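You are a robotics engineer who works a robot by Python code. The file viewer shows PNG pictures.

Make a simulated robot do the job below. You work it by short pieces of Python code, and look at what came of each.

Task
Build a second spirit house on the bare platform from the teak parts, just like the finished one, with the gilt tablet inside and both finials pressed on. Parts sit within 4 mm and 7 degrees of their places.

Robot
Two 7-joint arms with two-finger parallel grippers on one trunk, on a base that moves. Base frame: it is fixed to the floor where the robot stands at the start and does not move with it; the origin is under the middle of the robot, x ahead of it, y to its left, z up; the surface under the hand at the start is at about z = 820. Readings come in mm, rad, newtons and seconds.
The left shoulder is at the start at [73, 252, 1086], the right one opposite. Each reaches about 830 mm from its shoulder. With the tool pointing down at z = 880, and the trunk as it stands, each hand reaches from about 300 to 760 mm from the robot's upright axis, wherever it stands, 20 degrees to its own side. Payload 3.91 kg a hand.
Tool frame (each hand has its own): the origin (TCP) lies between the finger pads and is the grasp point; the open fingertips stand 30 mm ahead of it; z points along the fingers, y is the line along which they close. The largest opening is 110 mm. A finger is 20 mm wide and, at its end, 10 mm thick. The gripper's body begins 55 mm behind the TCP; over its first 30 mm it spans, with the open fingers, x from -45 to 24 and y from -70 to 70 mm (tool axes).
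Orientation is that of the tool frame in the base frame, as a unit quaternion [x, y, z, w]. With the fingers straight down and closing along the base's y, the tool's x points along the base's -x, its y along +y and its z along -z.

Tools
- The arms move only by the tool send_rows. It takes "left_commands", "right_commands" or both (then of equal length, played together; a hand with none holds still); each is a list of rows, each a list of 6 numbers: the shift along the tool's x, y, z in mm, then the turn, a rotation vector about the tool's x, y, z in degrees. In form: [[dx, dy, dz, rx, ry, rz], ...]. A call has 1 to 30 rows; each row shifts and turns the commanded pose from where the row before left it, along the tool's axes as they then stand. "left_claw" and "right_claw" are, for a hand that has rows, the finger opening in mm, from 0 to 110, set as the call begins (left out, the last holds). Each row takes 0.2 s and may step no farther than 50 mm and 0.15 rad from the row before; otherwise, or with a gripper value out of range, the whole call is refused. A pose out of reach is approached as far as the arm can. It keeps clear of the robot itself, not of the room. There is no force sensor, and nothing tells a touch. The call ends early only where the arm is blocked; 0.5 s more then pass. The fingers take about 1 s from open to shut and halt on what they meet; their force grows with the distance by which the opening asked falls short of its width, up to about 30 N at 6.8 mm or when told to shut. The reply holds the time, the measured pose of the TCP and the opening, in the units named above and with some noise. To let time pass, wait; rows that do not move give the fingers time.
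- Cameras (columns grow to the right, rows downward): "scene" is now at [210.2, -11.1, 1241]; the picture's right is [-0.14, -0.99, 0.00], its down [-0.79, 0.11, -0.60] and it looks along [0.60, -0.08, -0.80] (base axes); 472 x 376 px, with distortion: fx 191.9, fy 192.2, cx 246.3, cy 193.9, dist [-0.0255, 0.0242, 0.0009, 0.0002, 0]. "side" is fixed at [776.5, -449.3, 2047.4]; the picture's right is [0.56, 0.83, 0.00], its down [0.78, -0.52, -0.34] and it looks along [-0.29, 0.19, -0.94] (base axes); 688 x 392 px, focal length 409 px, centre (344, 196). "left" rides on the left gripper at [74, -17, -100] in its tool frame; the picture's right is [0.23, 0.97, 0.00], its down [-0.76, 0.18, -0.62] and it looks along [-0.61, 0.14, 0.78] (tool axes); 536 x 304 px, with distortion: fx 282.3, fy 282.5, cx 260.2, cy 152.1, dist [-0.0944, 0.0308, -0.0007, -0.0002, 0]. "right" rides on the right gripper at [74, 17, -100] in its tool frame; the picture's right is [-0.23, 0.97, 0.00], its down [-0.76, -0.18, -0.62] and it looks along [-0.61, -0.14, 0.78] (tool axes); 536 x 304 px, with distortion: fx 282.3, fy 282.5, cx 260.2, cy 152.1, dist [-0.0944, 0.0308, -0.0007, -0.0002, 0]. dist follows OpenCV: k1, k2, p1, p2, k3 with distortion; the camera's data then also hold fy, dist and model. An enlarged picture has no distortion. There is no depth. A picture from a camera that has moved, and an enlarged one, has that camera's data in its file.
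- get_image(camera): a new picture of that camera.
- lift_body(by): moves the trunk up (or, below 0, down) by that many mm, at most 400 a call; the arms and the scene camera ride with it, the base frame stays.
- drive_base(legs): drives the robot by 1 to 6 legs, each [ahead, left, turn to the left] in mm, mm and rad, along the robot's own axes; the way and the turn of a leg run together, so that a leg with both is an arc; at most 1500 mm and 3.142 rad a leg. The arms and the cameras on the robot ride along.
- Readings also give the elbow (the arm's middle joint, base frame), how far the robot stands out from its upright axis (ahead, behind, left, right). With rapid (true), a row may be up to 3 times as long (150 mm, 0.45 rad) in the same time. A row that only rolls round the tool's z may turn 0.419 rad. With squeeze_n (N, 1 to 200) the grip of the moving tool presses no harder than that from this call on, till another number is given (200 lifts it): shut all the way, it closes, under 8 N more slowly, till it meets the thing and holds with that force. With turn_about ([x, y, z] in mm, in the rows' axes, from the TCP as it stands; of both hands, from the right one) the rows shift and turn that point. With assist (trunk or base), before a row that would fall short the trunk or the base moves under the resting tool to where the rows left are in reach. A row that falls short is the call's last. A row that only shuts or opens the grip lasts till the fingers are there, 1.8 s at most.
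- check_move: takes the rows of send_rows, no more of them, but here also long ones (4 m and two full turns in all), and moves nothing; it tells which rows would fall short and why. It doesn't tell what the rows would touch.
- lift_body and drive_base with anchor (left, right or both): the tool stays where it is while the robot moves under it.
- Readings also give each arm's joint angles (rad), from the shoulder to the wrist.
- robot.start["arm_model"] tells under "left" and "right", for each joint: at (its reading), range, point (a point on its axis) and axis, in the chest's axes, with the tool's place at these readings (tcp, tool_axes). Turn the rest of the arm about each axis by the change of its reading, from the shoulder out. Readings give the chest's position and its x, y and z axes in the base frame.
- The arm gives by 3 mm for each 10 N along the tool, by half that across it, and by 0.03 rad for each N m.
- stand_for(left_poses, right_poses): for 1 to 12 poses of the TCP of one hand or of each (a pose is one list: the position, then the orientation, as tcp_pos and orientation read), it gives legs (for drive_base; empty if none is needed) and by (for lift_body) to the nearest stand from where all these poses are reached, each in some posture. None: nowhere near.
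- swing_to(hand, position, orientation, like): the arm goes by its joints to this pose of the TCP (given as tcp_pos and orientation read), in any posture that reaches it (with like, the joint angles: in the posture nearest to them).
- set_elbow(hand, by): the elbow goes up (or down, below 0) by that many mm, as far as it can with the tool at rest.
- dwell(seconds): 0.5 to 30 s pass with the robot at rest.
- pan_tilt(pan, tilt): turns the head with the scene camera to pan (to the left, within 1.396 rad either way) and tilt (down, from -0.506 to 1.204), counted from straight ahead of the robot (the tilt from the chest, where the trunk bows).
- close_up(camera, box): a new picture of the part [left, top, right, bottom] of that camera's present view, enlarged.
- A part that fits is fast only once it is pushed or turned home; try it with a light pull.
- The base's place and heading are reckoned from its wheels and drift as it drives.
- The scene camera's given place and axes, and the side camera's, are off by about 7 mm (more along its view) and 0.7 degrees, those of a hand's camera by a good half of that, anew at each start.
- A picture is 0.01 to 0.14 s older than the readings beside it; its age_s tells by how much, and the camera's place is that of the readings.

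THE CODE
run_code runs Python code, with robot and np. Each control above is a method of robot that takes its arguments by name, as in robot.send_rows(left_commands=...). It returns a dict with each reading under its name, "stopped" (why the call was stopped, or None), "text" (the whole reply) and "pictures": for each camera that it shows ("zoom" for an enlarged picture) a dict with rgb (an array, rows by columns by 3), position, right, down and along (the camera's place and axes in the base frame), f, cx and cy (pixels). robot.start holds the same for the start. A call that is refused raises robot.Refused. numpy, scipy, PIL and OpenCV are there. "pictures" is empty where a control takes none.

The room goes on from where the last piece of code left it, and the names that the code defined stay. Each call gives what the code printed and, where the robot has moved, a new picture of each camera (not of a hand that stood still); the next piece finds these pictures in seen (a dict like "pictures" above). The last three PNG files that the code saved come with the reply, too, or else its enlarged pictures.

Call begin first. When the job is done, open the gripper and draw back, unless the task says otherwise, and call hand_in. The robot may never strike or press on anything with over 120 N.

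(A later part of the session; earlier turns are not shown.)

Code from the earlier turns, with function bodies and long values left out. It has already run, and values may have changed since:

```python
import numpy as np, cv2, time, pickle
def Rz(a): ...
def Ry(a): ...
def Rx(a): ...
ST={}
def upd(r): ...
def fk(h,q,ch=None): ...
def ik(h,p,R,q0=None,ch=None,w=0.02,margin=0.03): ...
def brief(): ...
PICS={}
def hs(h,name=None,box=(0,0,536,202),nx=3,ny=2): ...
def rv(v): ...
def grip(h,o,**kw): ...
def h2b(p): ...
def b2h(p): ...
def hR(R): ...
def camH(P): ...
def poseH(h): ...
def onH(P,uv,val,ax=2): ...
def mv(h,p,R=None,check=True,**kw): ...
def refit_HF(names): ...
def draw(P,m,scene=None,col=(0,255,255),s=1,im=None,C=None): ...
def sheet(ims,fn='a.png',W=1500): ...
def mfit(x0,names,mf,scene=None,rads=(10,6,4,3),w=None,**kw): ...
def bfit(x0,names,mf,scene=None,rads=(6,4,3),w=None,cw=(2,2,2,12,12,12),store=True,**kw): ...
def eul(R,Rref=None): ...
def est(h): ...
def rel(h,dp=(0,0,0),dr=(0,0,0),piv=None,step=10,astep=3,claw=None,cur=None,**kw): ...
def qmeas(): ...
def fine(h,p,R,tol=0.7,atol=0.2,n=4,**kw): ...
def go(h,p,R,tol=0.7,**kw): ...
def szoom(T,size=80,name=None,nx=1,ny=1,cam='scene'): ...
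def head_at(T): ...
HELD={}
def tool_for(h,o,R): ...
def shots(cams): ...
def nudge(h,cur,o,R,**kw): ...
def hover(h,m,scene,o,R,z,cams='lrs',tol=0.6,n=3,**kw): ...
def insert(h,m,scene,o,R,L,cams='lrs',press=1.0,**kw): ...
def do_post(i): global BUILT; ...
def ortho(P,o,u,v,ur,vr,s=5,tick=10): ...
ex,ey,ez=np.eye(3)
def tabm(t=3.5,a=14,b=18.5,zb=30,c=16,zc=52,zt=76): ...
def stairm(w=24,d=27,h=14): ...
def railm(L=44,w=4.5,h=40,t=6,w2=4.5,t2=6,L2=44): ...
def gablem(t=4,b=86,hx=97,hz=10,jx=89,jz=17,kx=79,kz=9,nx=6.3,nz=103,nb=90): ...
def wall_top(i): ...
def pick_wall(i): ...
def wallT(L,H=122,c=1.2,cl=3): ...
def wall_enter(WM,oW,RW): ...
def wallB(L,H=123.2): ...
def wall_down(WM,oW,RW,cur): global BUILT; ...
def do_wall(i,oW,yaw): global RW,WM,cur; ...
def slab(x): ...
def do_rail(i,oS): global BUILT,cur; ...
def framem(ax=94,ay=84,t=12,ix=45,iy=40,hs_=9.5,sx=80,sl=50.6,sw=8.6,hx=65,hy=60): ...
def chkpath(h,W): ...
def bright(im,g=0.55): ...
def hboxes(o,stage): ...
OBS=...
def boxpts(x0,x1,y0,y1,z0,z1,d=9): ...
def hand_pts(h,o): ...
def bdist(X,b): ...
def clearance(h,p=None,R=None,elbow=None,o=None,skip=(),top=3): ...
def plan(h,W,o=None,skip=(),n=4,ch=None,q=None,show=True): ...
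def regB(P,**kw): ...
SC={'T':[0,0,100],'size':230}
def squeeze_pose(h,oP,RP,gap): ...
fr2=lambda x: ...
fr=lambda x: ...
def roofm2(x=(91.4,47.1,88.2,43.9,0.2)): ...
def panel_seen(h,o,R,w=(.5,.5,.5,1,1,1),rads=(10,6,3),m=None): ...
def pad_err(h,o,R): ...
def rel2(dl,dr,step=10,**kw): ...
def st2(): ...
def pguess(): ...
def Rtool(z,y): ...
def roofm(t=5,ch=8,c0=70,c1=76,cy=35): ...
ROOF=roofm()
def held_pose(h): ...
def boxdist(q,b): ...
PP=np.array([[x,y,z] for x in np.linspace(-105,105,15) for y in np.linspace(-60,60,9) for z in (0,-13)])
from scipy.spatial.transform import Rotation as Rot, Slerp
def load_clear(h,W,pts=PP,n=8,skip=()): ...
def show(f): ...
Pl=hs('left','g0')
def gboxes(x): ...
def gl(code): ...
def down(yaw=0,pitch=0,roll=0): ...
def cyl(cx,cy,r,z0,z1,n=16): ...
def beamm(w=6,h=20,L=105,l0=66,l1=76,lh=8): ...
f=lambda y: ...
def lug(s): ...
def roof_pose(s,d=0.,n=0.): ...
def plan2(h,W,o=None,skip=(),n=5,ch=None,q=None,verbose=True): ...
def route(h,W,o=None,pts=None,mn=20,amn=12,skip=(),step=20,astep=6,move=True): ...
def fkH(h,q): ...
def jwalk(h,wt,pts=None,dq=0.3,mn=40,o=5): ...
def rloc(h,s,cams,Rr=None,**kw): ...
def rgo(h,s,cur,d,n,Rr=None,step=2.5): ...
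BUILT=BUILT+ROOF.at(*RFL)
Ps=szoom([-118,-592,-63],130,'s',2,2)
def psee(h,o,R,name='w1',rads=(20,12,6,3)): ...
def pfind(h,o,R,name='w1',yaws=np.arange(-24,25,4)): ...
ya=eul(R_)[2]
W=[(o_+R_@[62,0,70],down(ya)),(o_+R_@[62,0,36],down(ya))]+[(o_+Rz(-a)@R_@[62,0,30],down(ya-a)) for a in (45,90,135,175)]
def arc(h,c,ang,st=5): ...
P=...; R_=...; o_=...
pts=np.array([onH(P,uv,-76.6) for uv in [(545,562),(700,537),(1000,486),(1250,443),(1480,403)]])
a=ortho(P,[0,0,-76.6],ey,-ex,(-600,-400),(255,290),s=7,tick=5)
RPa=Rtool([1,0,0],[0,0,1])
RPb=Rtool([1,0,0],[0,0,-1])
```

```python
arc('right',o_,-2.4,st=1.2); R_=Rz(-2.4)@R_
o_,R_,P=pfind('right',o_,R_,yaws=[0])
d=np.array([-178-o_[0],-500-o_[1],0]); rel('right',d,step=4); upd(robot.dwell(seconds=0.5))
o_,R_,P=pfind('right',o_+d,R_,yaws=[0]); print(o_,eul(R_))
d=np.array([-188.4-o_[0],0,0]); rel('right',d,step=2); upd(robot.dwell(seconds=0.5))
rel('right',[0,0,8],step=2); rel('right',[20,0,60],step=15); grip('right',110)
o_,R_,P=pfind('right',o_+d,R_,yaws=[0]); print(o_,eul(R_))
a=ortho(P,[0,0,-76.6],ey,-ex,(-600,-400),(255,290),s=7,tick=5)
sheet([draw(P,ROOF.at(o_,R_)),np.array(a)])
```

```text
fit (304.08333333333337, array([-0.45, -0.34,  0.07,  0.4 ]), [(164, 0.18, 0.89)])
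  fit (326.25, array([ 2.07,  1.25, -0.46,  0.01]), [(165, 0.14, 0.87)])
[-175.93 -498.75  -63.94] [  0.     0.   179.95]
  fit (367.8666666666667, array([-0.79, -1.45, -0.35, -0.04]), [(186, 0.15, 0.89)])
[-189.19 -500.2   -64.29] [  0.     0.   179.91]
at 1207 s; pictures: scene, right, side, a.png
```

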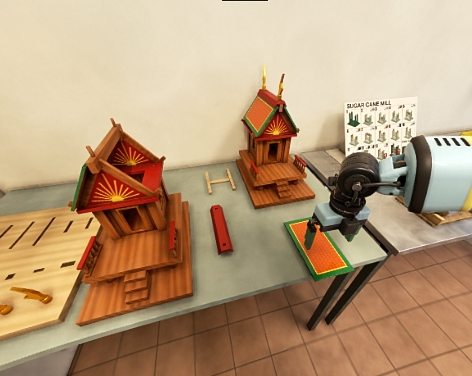

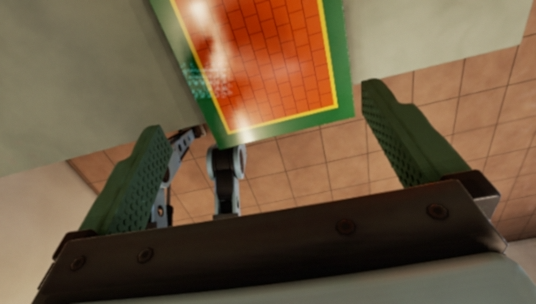

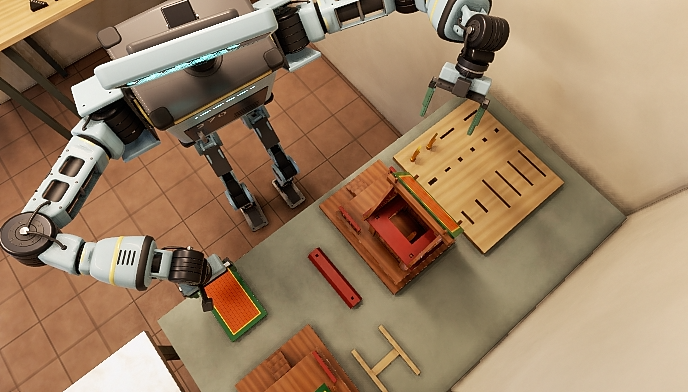

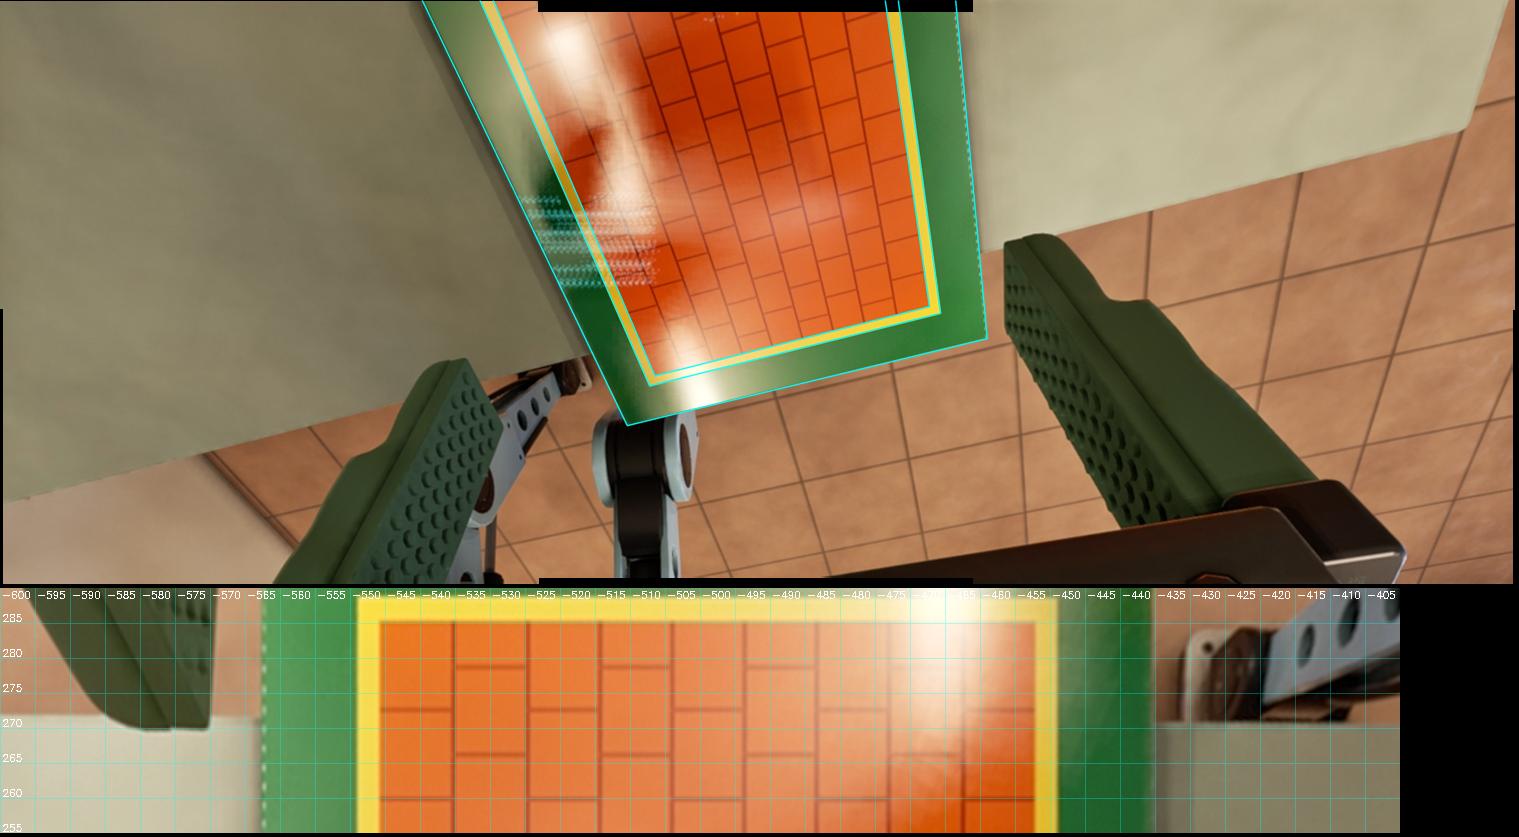

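```python
o2,R2=o_.copy(),R_@Rz(180); o2[2]=-63.8
OBS['panel']=[np.array([-295.,-84,-561,-439,-77,-63])]
ux=R2[:,0]; Rg=Rtool(ux,[0,0,-1]); pg=o2+[0,0,-2.5]-ux*119
Rm=Rot.from_matrix([down(-180),Rg]); sl=Slerp([0,1],Rm)
W=[(np.array([-270,-480,90.]),sl(0.33).as_matrix()),(np.array([-300,-480,70.]),sl(0.66).as_matrix()),(np.array([-340,-500,30.]),Rg),(pg-ux*45,Rg)]
grip('right',30)
route('right',W,o=30,step=20,astep=5)
brief()
P=hs('right','w2'); Ps=szoom([-280,-500,-66],120,'s')
sheet([draw(P,ROOF.at(o2,R2)),Ps['rgb']])
```

```text
[-270. -480.   90.] err 0.0 q [ 2.39  1.31 -2.01  2.32 -1.74  0.93  1.37] elb [-572. -752.  285.] [(74, 'finger', 'panel'), (85, 'finger', 'table')]
[-300. -480.   70.] err 17.6 q [ 2.57  1.61 -2.56  2.5  -2.85  0.44  2.34] elb [-666. -760.  235.] [(95, 'finger', 'panel'), (107, 'finger', 'table')]
[-340. -500.   30.] err 90.2 q [ 2.44  2.01 -2.56  2.5  -2.85  0.19  2.37] elb [-781. -724.  180.] [(70, 'finger', 'panel'), (87, 'finger', 'table')]
[-353.19 -499.95  -66.3 ] err 135.0 q [ 2.25  1.76 -2.56  2.36 -2.85  0.15  2.46] elb [-721. -751.  220.] [(25, 'finger', 'panel'), (47, 'finger', 'table')]
Traceback (most recent call last):
  File "code163", line 7, in <module>
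    route('right',W,o=30,step=20,astep=5)
    ~~~~~^^^^^^^^^^^^^^^^^^^^^^^^^^^^^^^^
  File "code143", line 19, in route
    if 'every row' not in str(c): raise RuntimeError(str(c))
                                  ^^^^^^^^^^^^^^^^^^^^^^^^^^
RuntimeError: right hand would fall short: row 2, 3, 4, 5 (row 2: joint 4 at its end (1 is at the shoulder); short by 13.0 mm and 0.244 rad; another posture of the arm reaches the last pose; with assist the robot looks for a place from which the rows are in reach)
at 1208 s; pictures: scene, right, side
```

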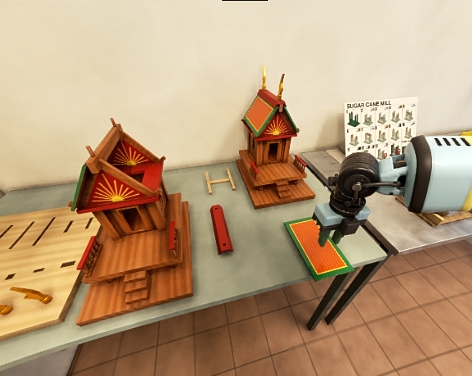

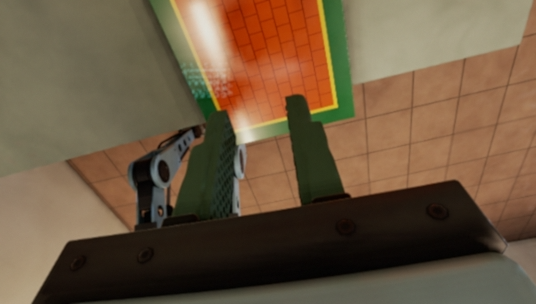

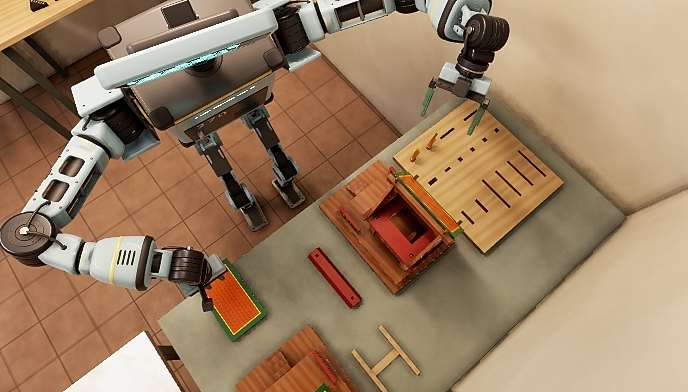

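```python
route('right',[(np.array([-230,-500,110.]),down(-180))],o=30)
r=upd(robot.drive_base(legs=[[-90,-8,0]])); print(r['stopped']); brief()
jwalk('right',[-1.3,0.3,0.8],o=30,dq=0.5)
jwalk('right',[-1.2,-0.35,0.8],o=30,dq=0.7)
print(poseH('right'))
a,B=poseH('right')
W=[(np.array([-240,-450,200.]),Rg),(np.array([-320,-490,60.]),Rg),(np.array([-350,-500,0.]),Rg),(pg-ux*45,Rg)]
plan2('right',W,o=30); print(chkpath('right',W))
sheet([Pl['rgb']],W=200)
```

```text
[-230. -500.  110.] err 0.0 q [ 2.46  0.92 -2.02  1.88 -1.34  1.42  0.79] elb [-466. -695.  341.] [(81, 'finger', 'panel'), (92, 'finger', 'table')]
None
left [ 392.4   39.  1197. ] z [ 0.29 -0.49 -0.82] y [0.86 0.5  0.  ] open 109.9 q [ 2.63  1.2  -1.8   1.41 -0.97  1.51  2.4 ] elb [55.2, 167.6, 1231.9]
right [ 346.6 -666.3 1005.3] z [-0. -0. -1.] y [ 0.09 -1.    0.  ] open 30.3 q [ 2.44  0.92 -2.    1.89 -1.35  1.43  0.79] elb [131.9, -885.9, 1236.9]
base [-132.2, -379.4, -0.004] chest [-90.8, -382.2, 1161.9] [0.9046, -0.0067, -0.4263] trunk [-415.0, 99.0]
   q [ 2.35  0.94 -1.88  1.89 -1.38  1.11  0.81]
   q [ 2.26  0.95 -1.77  1.88 -1.4   0.75  0.83]
   q [ 2.16  0.96 -1.66  1.88 -1.34  0.36  0.8 ]
   q [ 2.19  0.96 -1.69  1.89 -1.38 -0.01  0.93]
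   q [ 2.23  0.96 -1.74  1.89 -1.19 -0.37  0.81]
(array([-185.34, -380.07,  364.  ]), array([[ 0.46,  0.53,  0.71],
       [-0.77, -0.16,  0.62],
       [ 0.45, -0.83,  0.33]]))
[-240. -450.  200.] err 0.0 q [ 2.24  1.   -2.06  2.31 -0.22 -1.21  0.32] elb [-566. -710.  294.] [(188, 'body', 'panel'), (200, 'body', 'table')]
[-320. -490.   60.] err 0.0 q [ 1.91  1.13 -2.27  2.32 -0.77 -1.32  0.53] elb [-608. -731.  226.] [(92, 'finger', 'panel'), (93, 'body', 'panel')]
[-350. -500.    0.] err 0.0 q [ 1.75  1.1  -2.34  2.23 -0.95 -1.41  0.64] elb [-607. -727.  198.] [(45, 'finger', 'panel'), (67, 'finger', 'table')]
[-353.19 -499.95  -66.3 ] err 0.0 q [ 1.6   0.97 -2.34  2.04 -1.01 -1.49  0.75] elb [-584. -705.  161.] [(27, 'finger', 'panel'), (49, 'finger', 'table')]
every row is in reach
at 1220 s; pictures: scene, right, left, side, a.png
```

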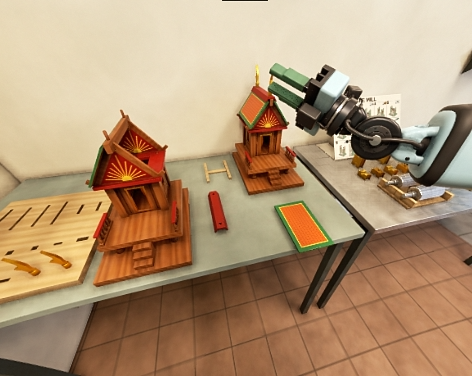

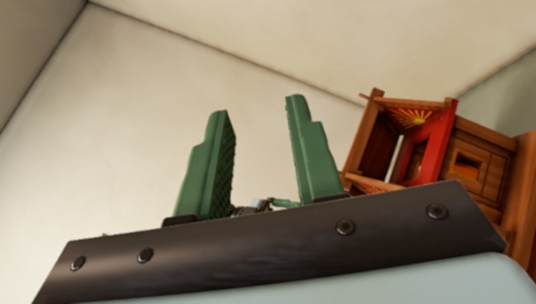

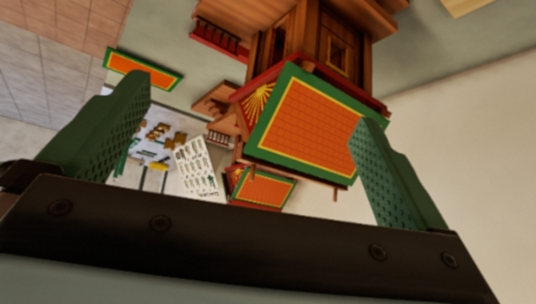

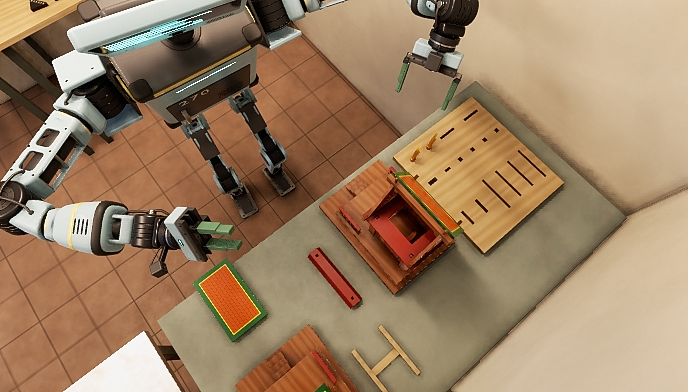

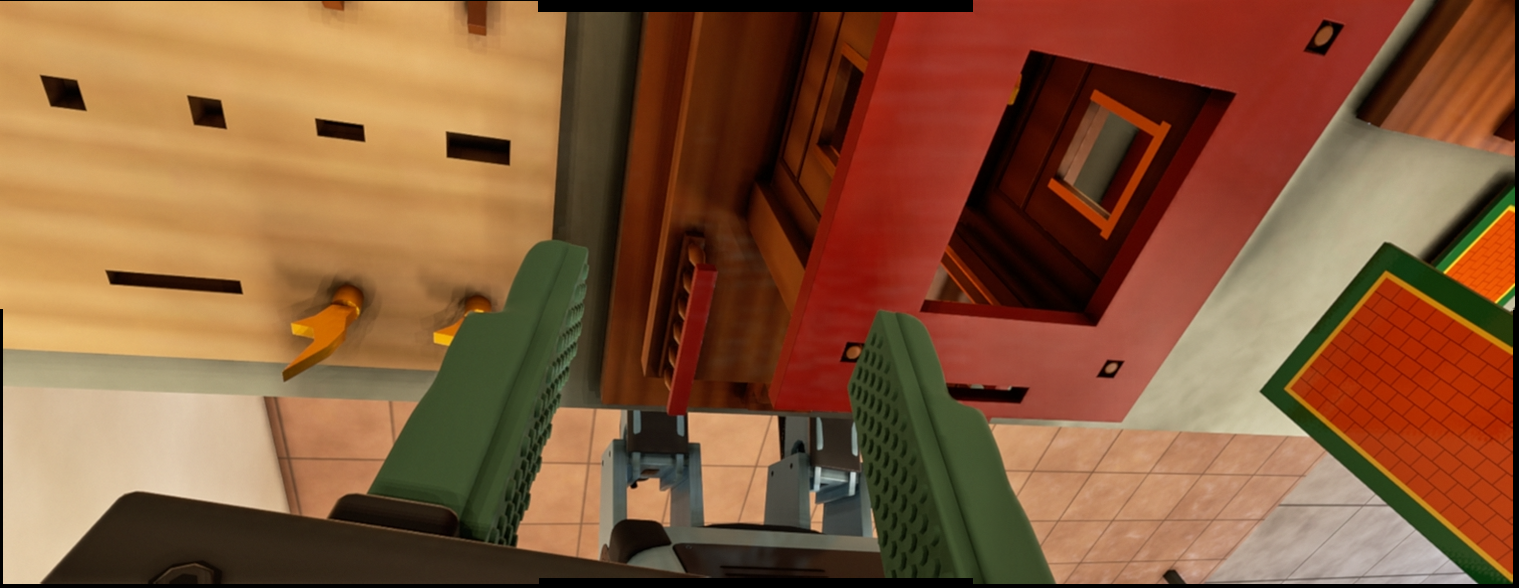

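```python
P=hs('left','v1'); print(regB(P)); refit_HF(['v1'])
route('right',W[:2]+[(np.array([-330,-500,30.]),Rg)],o=30,step=20,astep=5)
Pa=hs('right','w2')
route('right',[(np.array([-352,-500,0.]),Rg),(pg-ux*45,Rg)],o=30,step=12)
fine('right',pg-ux*45,Rg)
Pb=hs('right','w3')
y,info,sd=mfit(np.zeros(4),[Pa,Pb],lambda y:ROOF.at(o2+y[:3],Rz(y[3])@R2),rads=(12,8,5,3),usegreen=False); print(y,info,sd)
m_=ROOF.at(o2+y[:3],Rz(y[3])@R2)
sheet([draw(Pa,m_),draw(Pb,m_)])
```

```text
(array([ 0.78,  0.14,  0.21,  0.  , -0.05,  0.13]), [(726, 0.52, 0.78)])
HF [ 615.33 -140.93  897.14    5.25] change [-1.46 -0.91 -0.27 -0.13] res [0. 0. 0. 0. 0. 0.] [ 0.   -0.    0.   -0.01  0.05  0.  ]
[-240. -450.  200.] err 0.0 q [ 2.23  1.   -2.06  2.32 -0.22 -1.22  0.32] elb [-564. -711.  293.] [(188, 'body', 'panel'), (200, 'body', 'table')]
[-320. -490.   60.] err 0.0 q [ 1.9   1.13 -2.27  2.33 -0.78 -1.33  0.53] elb [-605. -732.  226.] [(92, 'finger', 'panel'), (93, 'body', 'panel')]
[-330. -500.   30.] err 0.0 q [ 1.84  1.13 -2.31  2.27 -0.87 -1.35  0.59] elb [-608. -732.  214.] [(66, 'finger', 'panel'), (83, 'finger', 'table')]
[-352. -500.    0.] err 0.0 q [ 1.64  1.17 -2.18  2.27 -0.98 -1.35  0.57] elb [-627. -735.  181.] [(47, 'finger', 'panel'), (69, 'finger', 'table')]
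[-353.19 -499.95  -66.3 ] err 0.0 q [ 1.51  1.04 -2.2   2.07 -1.06 -1.42  0.69] elb [-604. -715.  146.] [(28, 'finger', 'panel'), (49, 'finger', 'table')]
[ 1.79 -1.09  0.05  0.27] [(256, 0.24, 0.8), (184, 0.71, 0.64)] [0.05 0.05 0.02 0.04]
at 1232 s; pictures: scene, right, side, a.png
```

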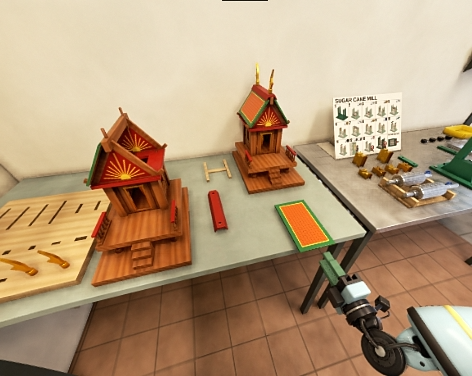

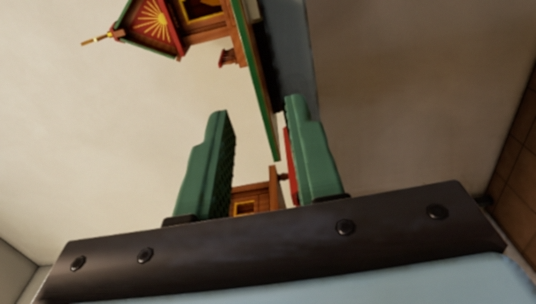

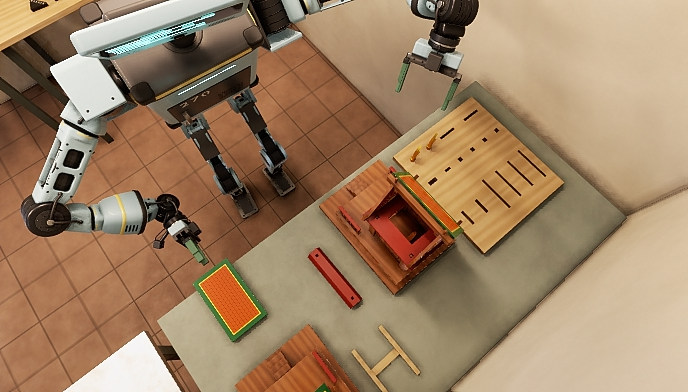

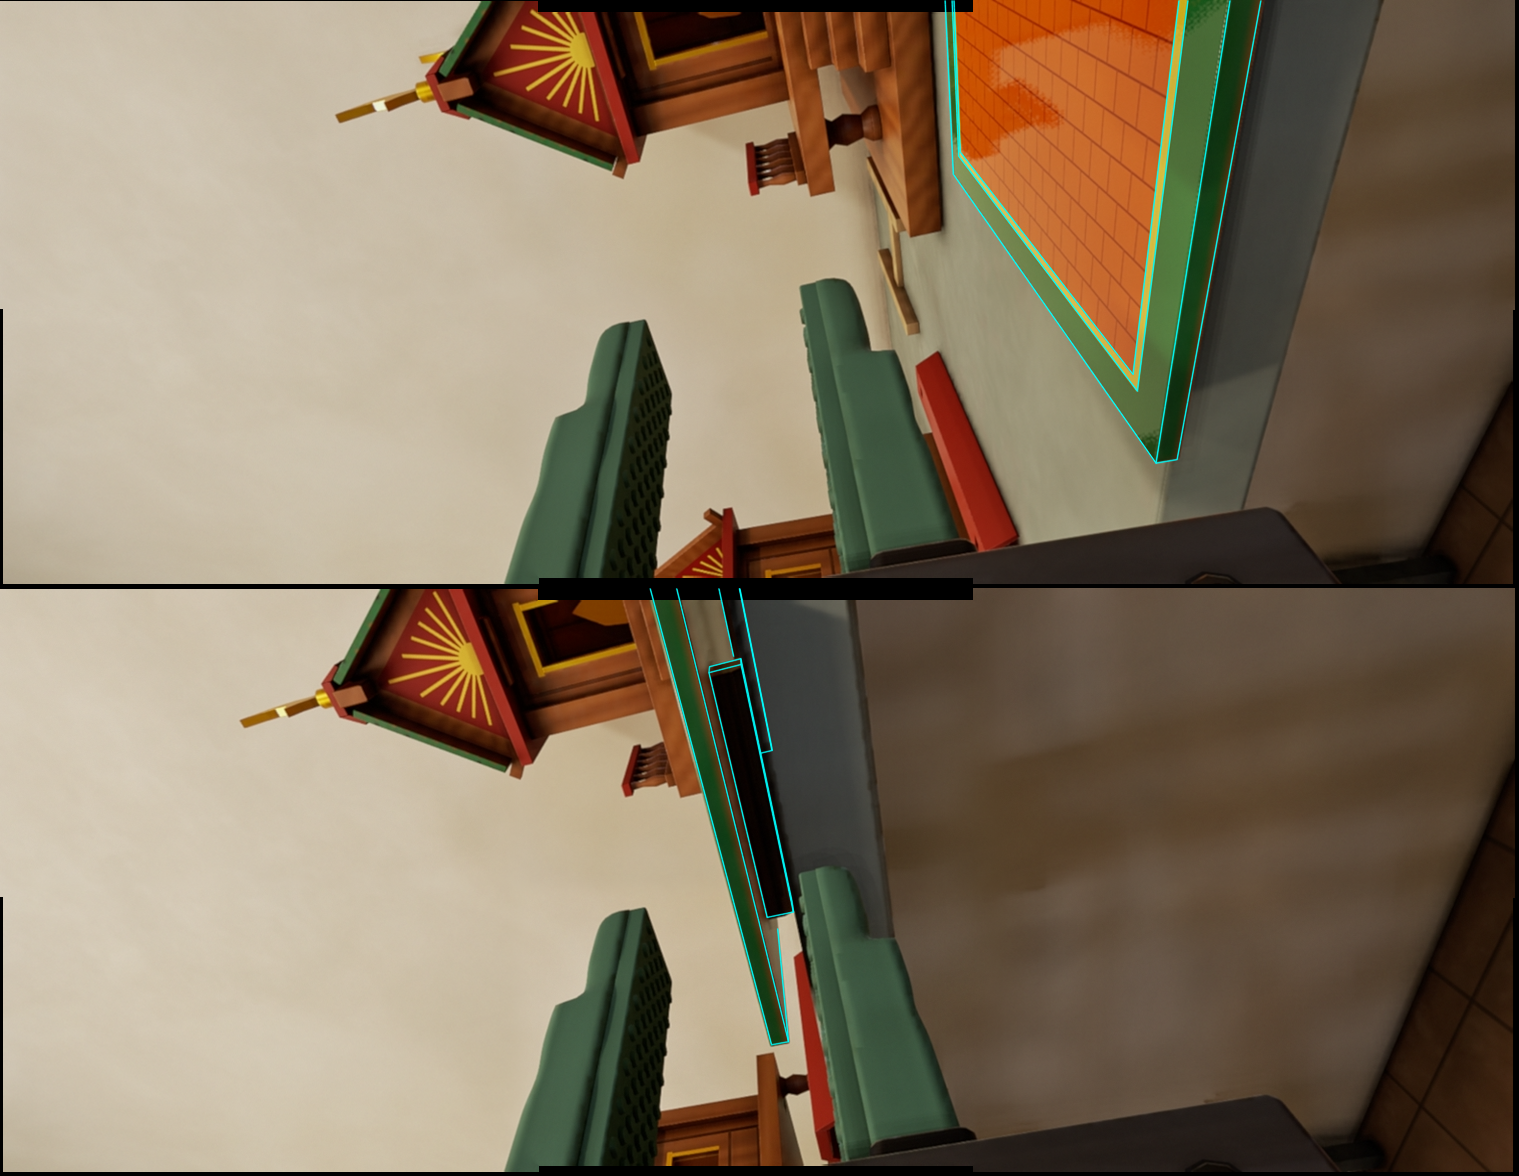

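```python
o2=o2+y[:3]; R2=Rz(y[3])@R2; ux=R2[:,0]; Rg=Rtool(ux,[0,0,-1]); pg=o2+[0,0,-2.5]-ux*119
mv('right',pg-ux*12,Rg,step=8); print(go('right',pg,Rg,step=4))
grip('right',12); grip('right',0); upd(robot.dwell(seconds=0.6)); print(ST['right_opening'],poseH('right')[0],pg)
HELD['right']=(np.array([0,-2.5,119.]),Rg.T@R2)
rel('right',[0,0,15],step=3); rel('right',[0,0,45],step=10); del OBS['panel']
P=hs('right','w4'); Ps=szoom(held_pose('right')[0],150,'s',2,2)
sheet([draw(P,ROOF.at(*held_pose('right'))),draw(Ps,ROOF.at(*held_pose('right')))])
```

```text
(array([ 1.27,  0.08, -0.27]), array([-0.26,  0.04,  0.01]))
5.2 [-304.85 -500.98  -65.54] [-306.4  -501.68  -66.25]
at 1242 s; pictures: scene, right, side, a.png
```

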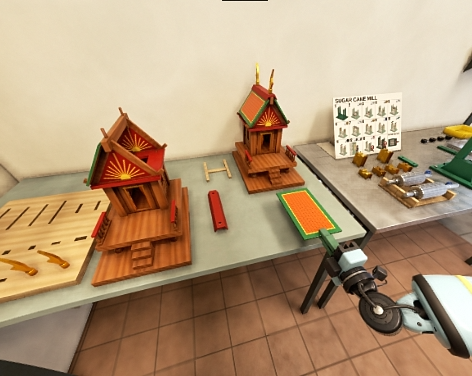

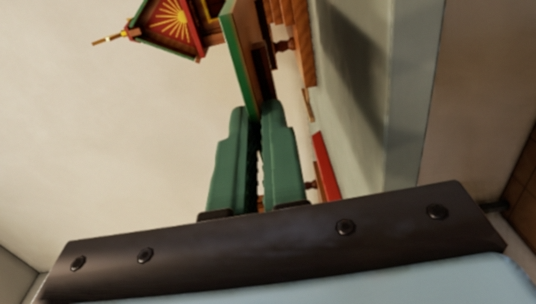

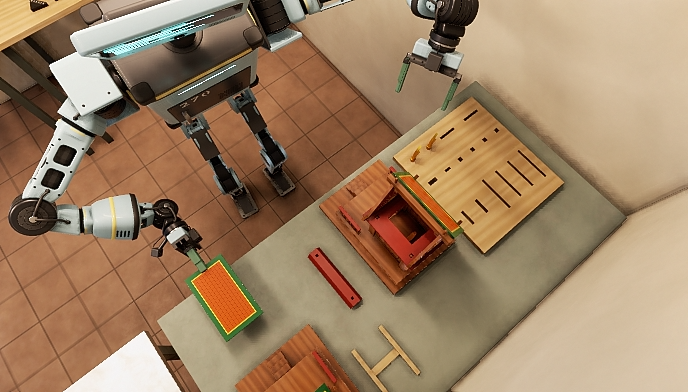

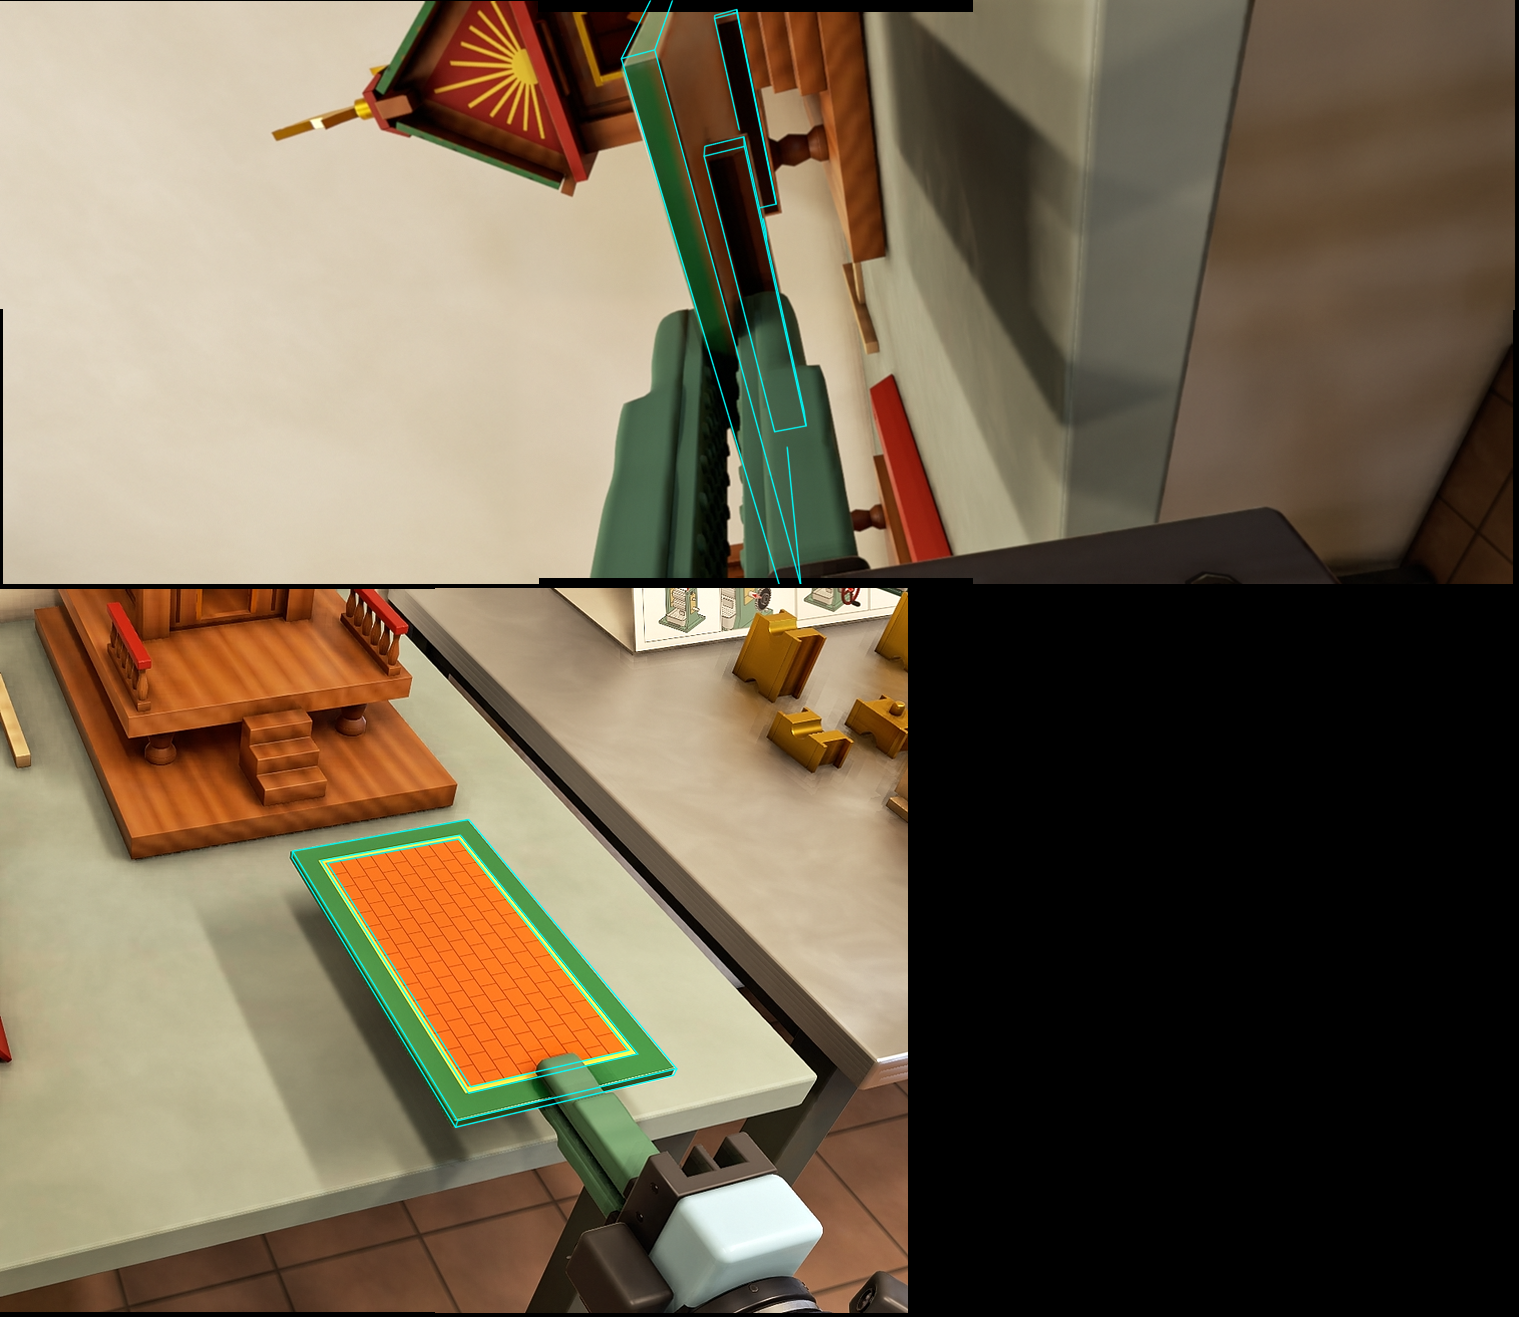

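```python
oRr,RRr,upR,nrR=roof_pose(-1)
pT,BT=tool_for('right',oRr+nrR*45+upR*4,RRr); print(pT,BT)
W=[(np.array([-290,-450,120.]),Rg),(np.array([-200,-330,240.]),Rx(25)@Rg),(np.array([-122,-190,280.]),BT),(np.array([-119,-115,250.]),BT),(pT,BT)]
route('right',W,o=5,pts=PP,step=15,astep=4,mn=15)
brief()
head_at([0,-50,200]); SC.update(T=[-40,-40,200],size=230)
def rloc2(h,s,cams,**kw):
    shots(''.join(c for c in cams if c in 'lrs'))
    if 'd' in cams: szoom([0,-30,150],190,'d',2,2,cam='side'); PICS['d']['cws']=0.02
    return rloc(h,s,cams,new=False,**kw)
Pd=szoom([0,-30,150],190,'d',2,2,cam='side')
sheet([draw(Pd,BUILT+ROOF.at(*held_pose('right'))),draw(szoom(SC['T'],SC['size'],'s',2,2),BUILT+ROOF.at(*held_pose('right')))])
```

```text
[-119.25  -81.11  222.38] [[ 0.    0.    1.  ]
 [-0.58  0.82  0.  ]
 [-0.82 -0.58  0.  ]]
[-290. -450.  120.] err 0.0 q [ 1.82  1.09 -1.9   2.4  -0.52 -1.29  0.27] elb [-588. -725.  212.] [(77, 'finger', 'table'), (88, 'body', 'table')]
[-200. -330.  240.] err 0.0 q [ 1.96  0.64 -1.57  2.15 -0.05 -1.41  0.43] elb [-468. -629.  241.] [(151, 'body', 'table'), (189, 'camera', 'table')]
[-122. -190.  280.] err 0.0 q [ 1.91  0.14 -1.37  1.62 -0.06 -1.36  0.77] elb [-406. -479.  226.] [(121, 'body', 'g_front'), (121, 'body', 'ridge')]
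[-119. -115.  250.] err 0.0 q [ 1.88 -0.07 -1.43  1.4  -0.13 -1.36  0.82] elb [-403. -407.  216.] [(64, 'finger', 'g_front'), (72, 'body', 'ridge')]
[-119.25  -81.11  222.38] err 0.0 q [ 1.84 -0.17 -1.47  1.28 -0.18 -1.34  0.87] elb [-409. -373.  204.] [(23, 'finger', 'g_front'), (53, 'finger', 'ridge')]
  load [-290. -450.  120.] (71, 'table', 0.12)
  load [-200. -330.  240.] (134, 'fin', 1.0)
  load [-122. -190.  280.] (131, 'fin', 0.25)
  load [-119. -115.  250.] (60, 'g_rear', 1.0)
  load [-119.25  -81.11  222.38] (17, 'g_rear', 1.0)
left [ 390.3   40.6 1198.5] z [ 0.29 -0.49 -0.82] y [0.86 0.5  0.  ] open 109.9 q [ 2.63  1.2  -1.79  1.41 -0.98  1.52  2.4 ] elb [55.2, 169.4, 1234.0]
right [ 504.7 -230.4 1121.7] z [ 1.    0.09 -0.  ] y [-0.07  0.81 -0.57] open 5.2 q [ 1.85 -0.18 -1.47  1.27 -0.17 -1.34  0.88] elb [243.7, -545.3, 1103.4]
base [-132.4, -379.4, -0.004] chest [-91.4, -381.7, 1160.2] [0.9039, -0.0067, -0.4276] trunk [-414.0, 100.0]
at 1254 s; pictures: scene, right, side, a.png
```

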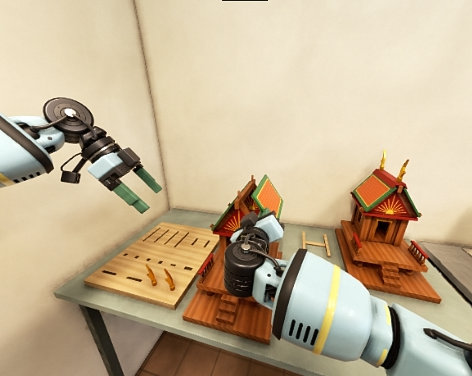

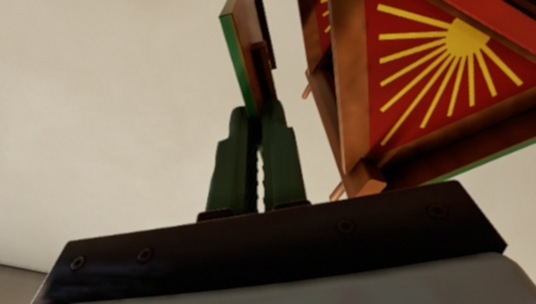

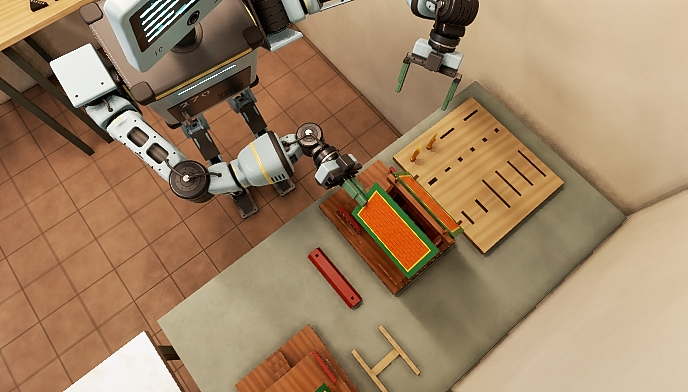

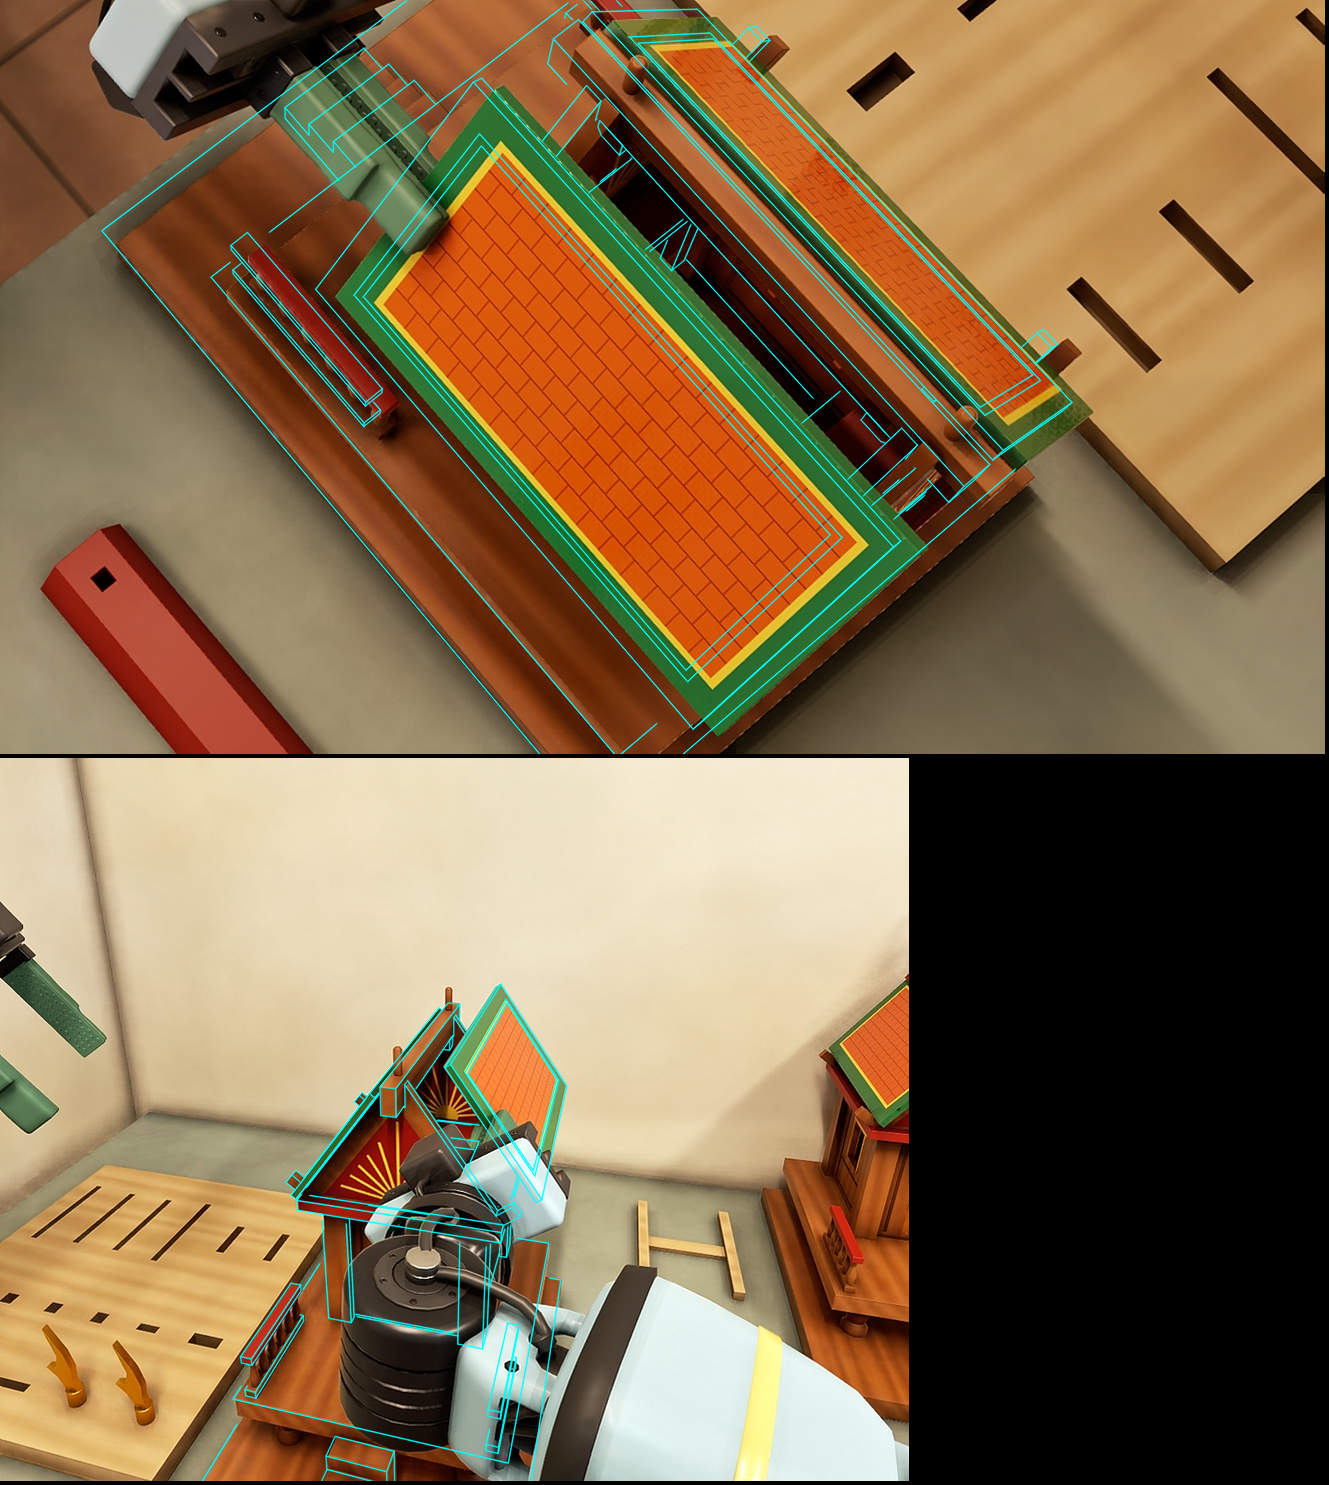

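```python
co,cR=camH(Pd); fpx=Pd['f']; print(fpx)
Pd['CH']=(co,cR@Ry(-np.degrees(19/fpx))@Rx(np.degrees(11/fpx))); Pd['cws']=0.02
hp=held_pose('right')
y,info,cc,sd=bfit(np.zeros(6),['d'],lambda y:ROOF.at(hp[0]+y[:3],rv(y[3:6])@hp[1]),scene=BUILT,rads=(12,8,5,3),w=(1,1,1,1,1,1),usegreen=False); print(y,info,cc)
CHD=Pd['CH']
def rloc2(h,s,cams,**kw):
    shots(''.join(c for c in cams if c in 'lrs'))
    if 'd' in cams: Q=szoom([0,-30,150],190,'d',2,2,cam='side'); Q['cws']=0.02; Q['CH']=CHD
    return rloc(h,s,cams,new=False,**kw)
cur=rloc2('right',-1,'rsd')
m_=ROOF.at(*cur)
sheet([draw(PICS[k],m_+BUILT) for k in 'rd'])
```

```text
2742.2
[-0.95  1.07 -0.58  0.01  0.37  0.12] [(1298, 0.48, 0.75)] [[-6.34 -4.87 -5.63  0.15  0.23 -0.25]]
   in-hand change [-1.13  0.65  0.07] [-0.14  0.2  -0.41]
   part [ -0.02 -79.24 223.35] rot [54.93  0.27 -0.08] sd 0.06 [(446, 0.51, 0.7), (826, 0.5, 0.68), (1300, 0.47, 0.75)]
   x,d,n [ 0.23  5.87 41.53] rot(x,up,n) [ 0.22  0.2  -0.19]
at 1254 s; pictures: a.png
```

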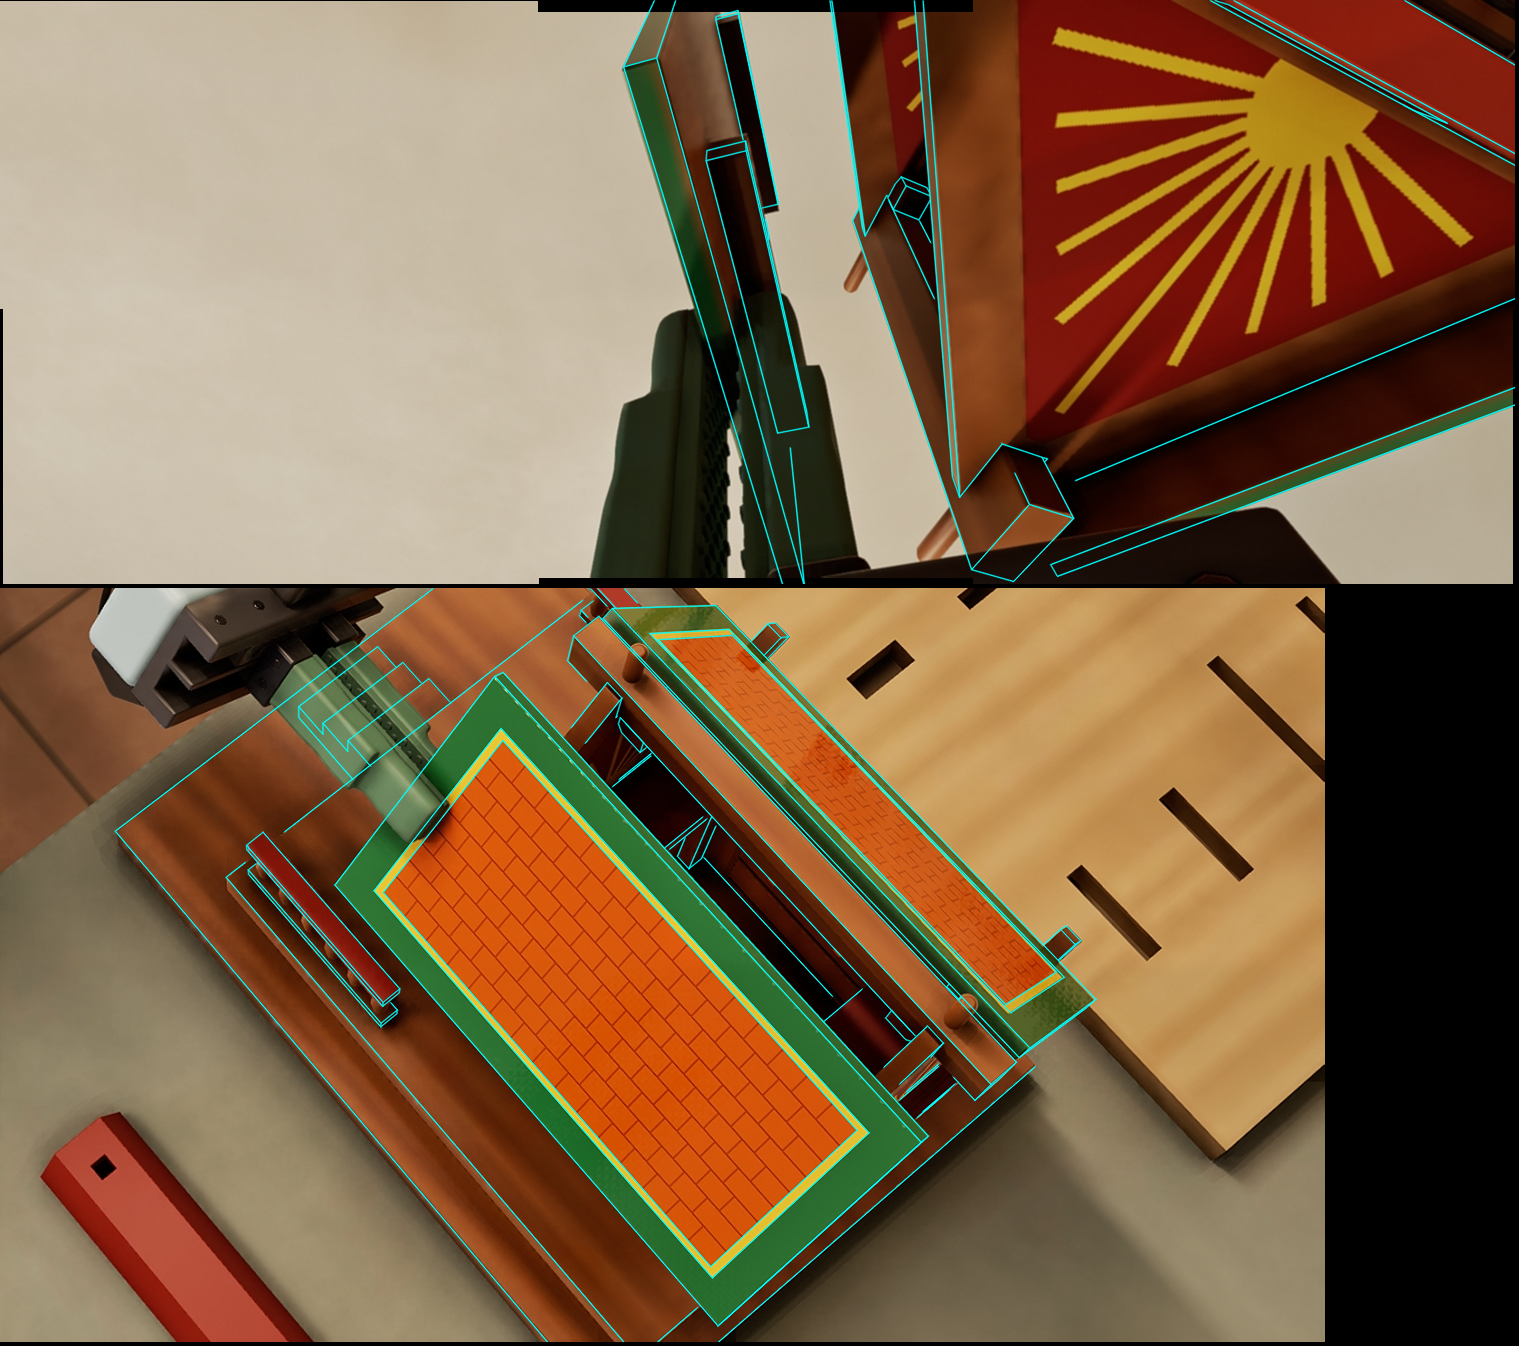

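```python
rgo('right',-1,cur,3.5,21,step=4); cur=rloc2('right',-1,'rsd')
rgo('right',-1,cur,3.3,11.5); cur=rloc2('right',-1,'rsd')
e=cur[0]-oRr
if abs(e[0])>0.7: rgo('right',-1,cur,3.3,10.5); cur=rloc2('right',-1,'rsd')
rgo('right',-1,cur,3,5.5,step=1.5); cur=rloc2('right',-1,'rsd')
e=cur[0]-oRr; assert e@nrR<8 and abs(e[0])<2
rgo('right',-1,cur,2,1.5,step=1.5); cur=rloc2('right',-1,'rsd')
m_=ROOF.at(*cur)
sheet([draw(PICS[k],m_,BUILT) for k in 'rd'])
```

```text
in-hand change [-0.45 -0.13  0.46] [-0.07 -0.2   0.06]
   part [ -0.01 -65.02 208.53] rot [54.51 -0.13  0.04] sd 0.05 [(470, 0.47, 0.7), (821, 0.44, 0.68), (1275, 0.49, 0.73)]
   x,d,n [ 0.24  1.99 21.37] rot(x,up,n) [-0.21 -0.1   0.09]
   in-hand change [ 2.54 -0.22 -2.01] [ 0.47  1.36 -0.01]
   part [ -0.14 -56.2  204.19] rot [54.55 -0.22  0.06] sd 0.08 [(371, 0.51, 0.64), (795, 0.47, 0.69), (1338, 0.47, 0.74)]
   x,d,n [ 0.11  3.54 11.66] rot(x,up,n) [-0.17 -0.16  0.15]
   in-hand change [-2.57 -1.06  0.15] [ 0.24 -1.64  0.08]
   part [ -0.09 -51.69 201.21] rot [55.07  0.24 -0.16] sd 0.08 [(274, 0.71, 0.6), (758, 0.43, 0.71), (1368, 0.42, 0.76)]
   x,d,n [0.16 3.71 6.26] rot(x,up,n) [ 0.35  0.13 -0.25]
   in-hand change [0.59 0.19 0.73] [-0.26  0.46  0.02]
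   part [ -0.2  -49.33 197.39] rot [54.73 -0.18  0.04] sd 0.09 [(259, 0.74, 0.59), (747, 0.48, 0.68), (1306, 0.44, 0.75)]
   x,d,n [0.05 1.95 2.12] rot(x,up,n) [ 0.01 -0.14  0.11]
at 1259 s; pictures: scene, right, side, a.png
```

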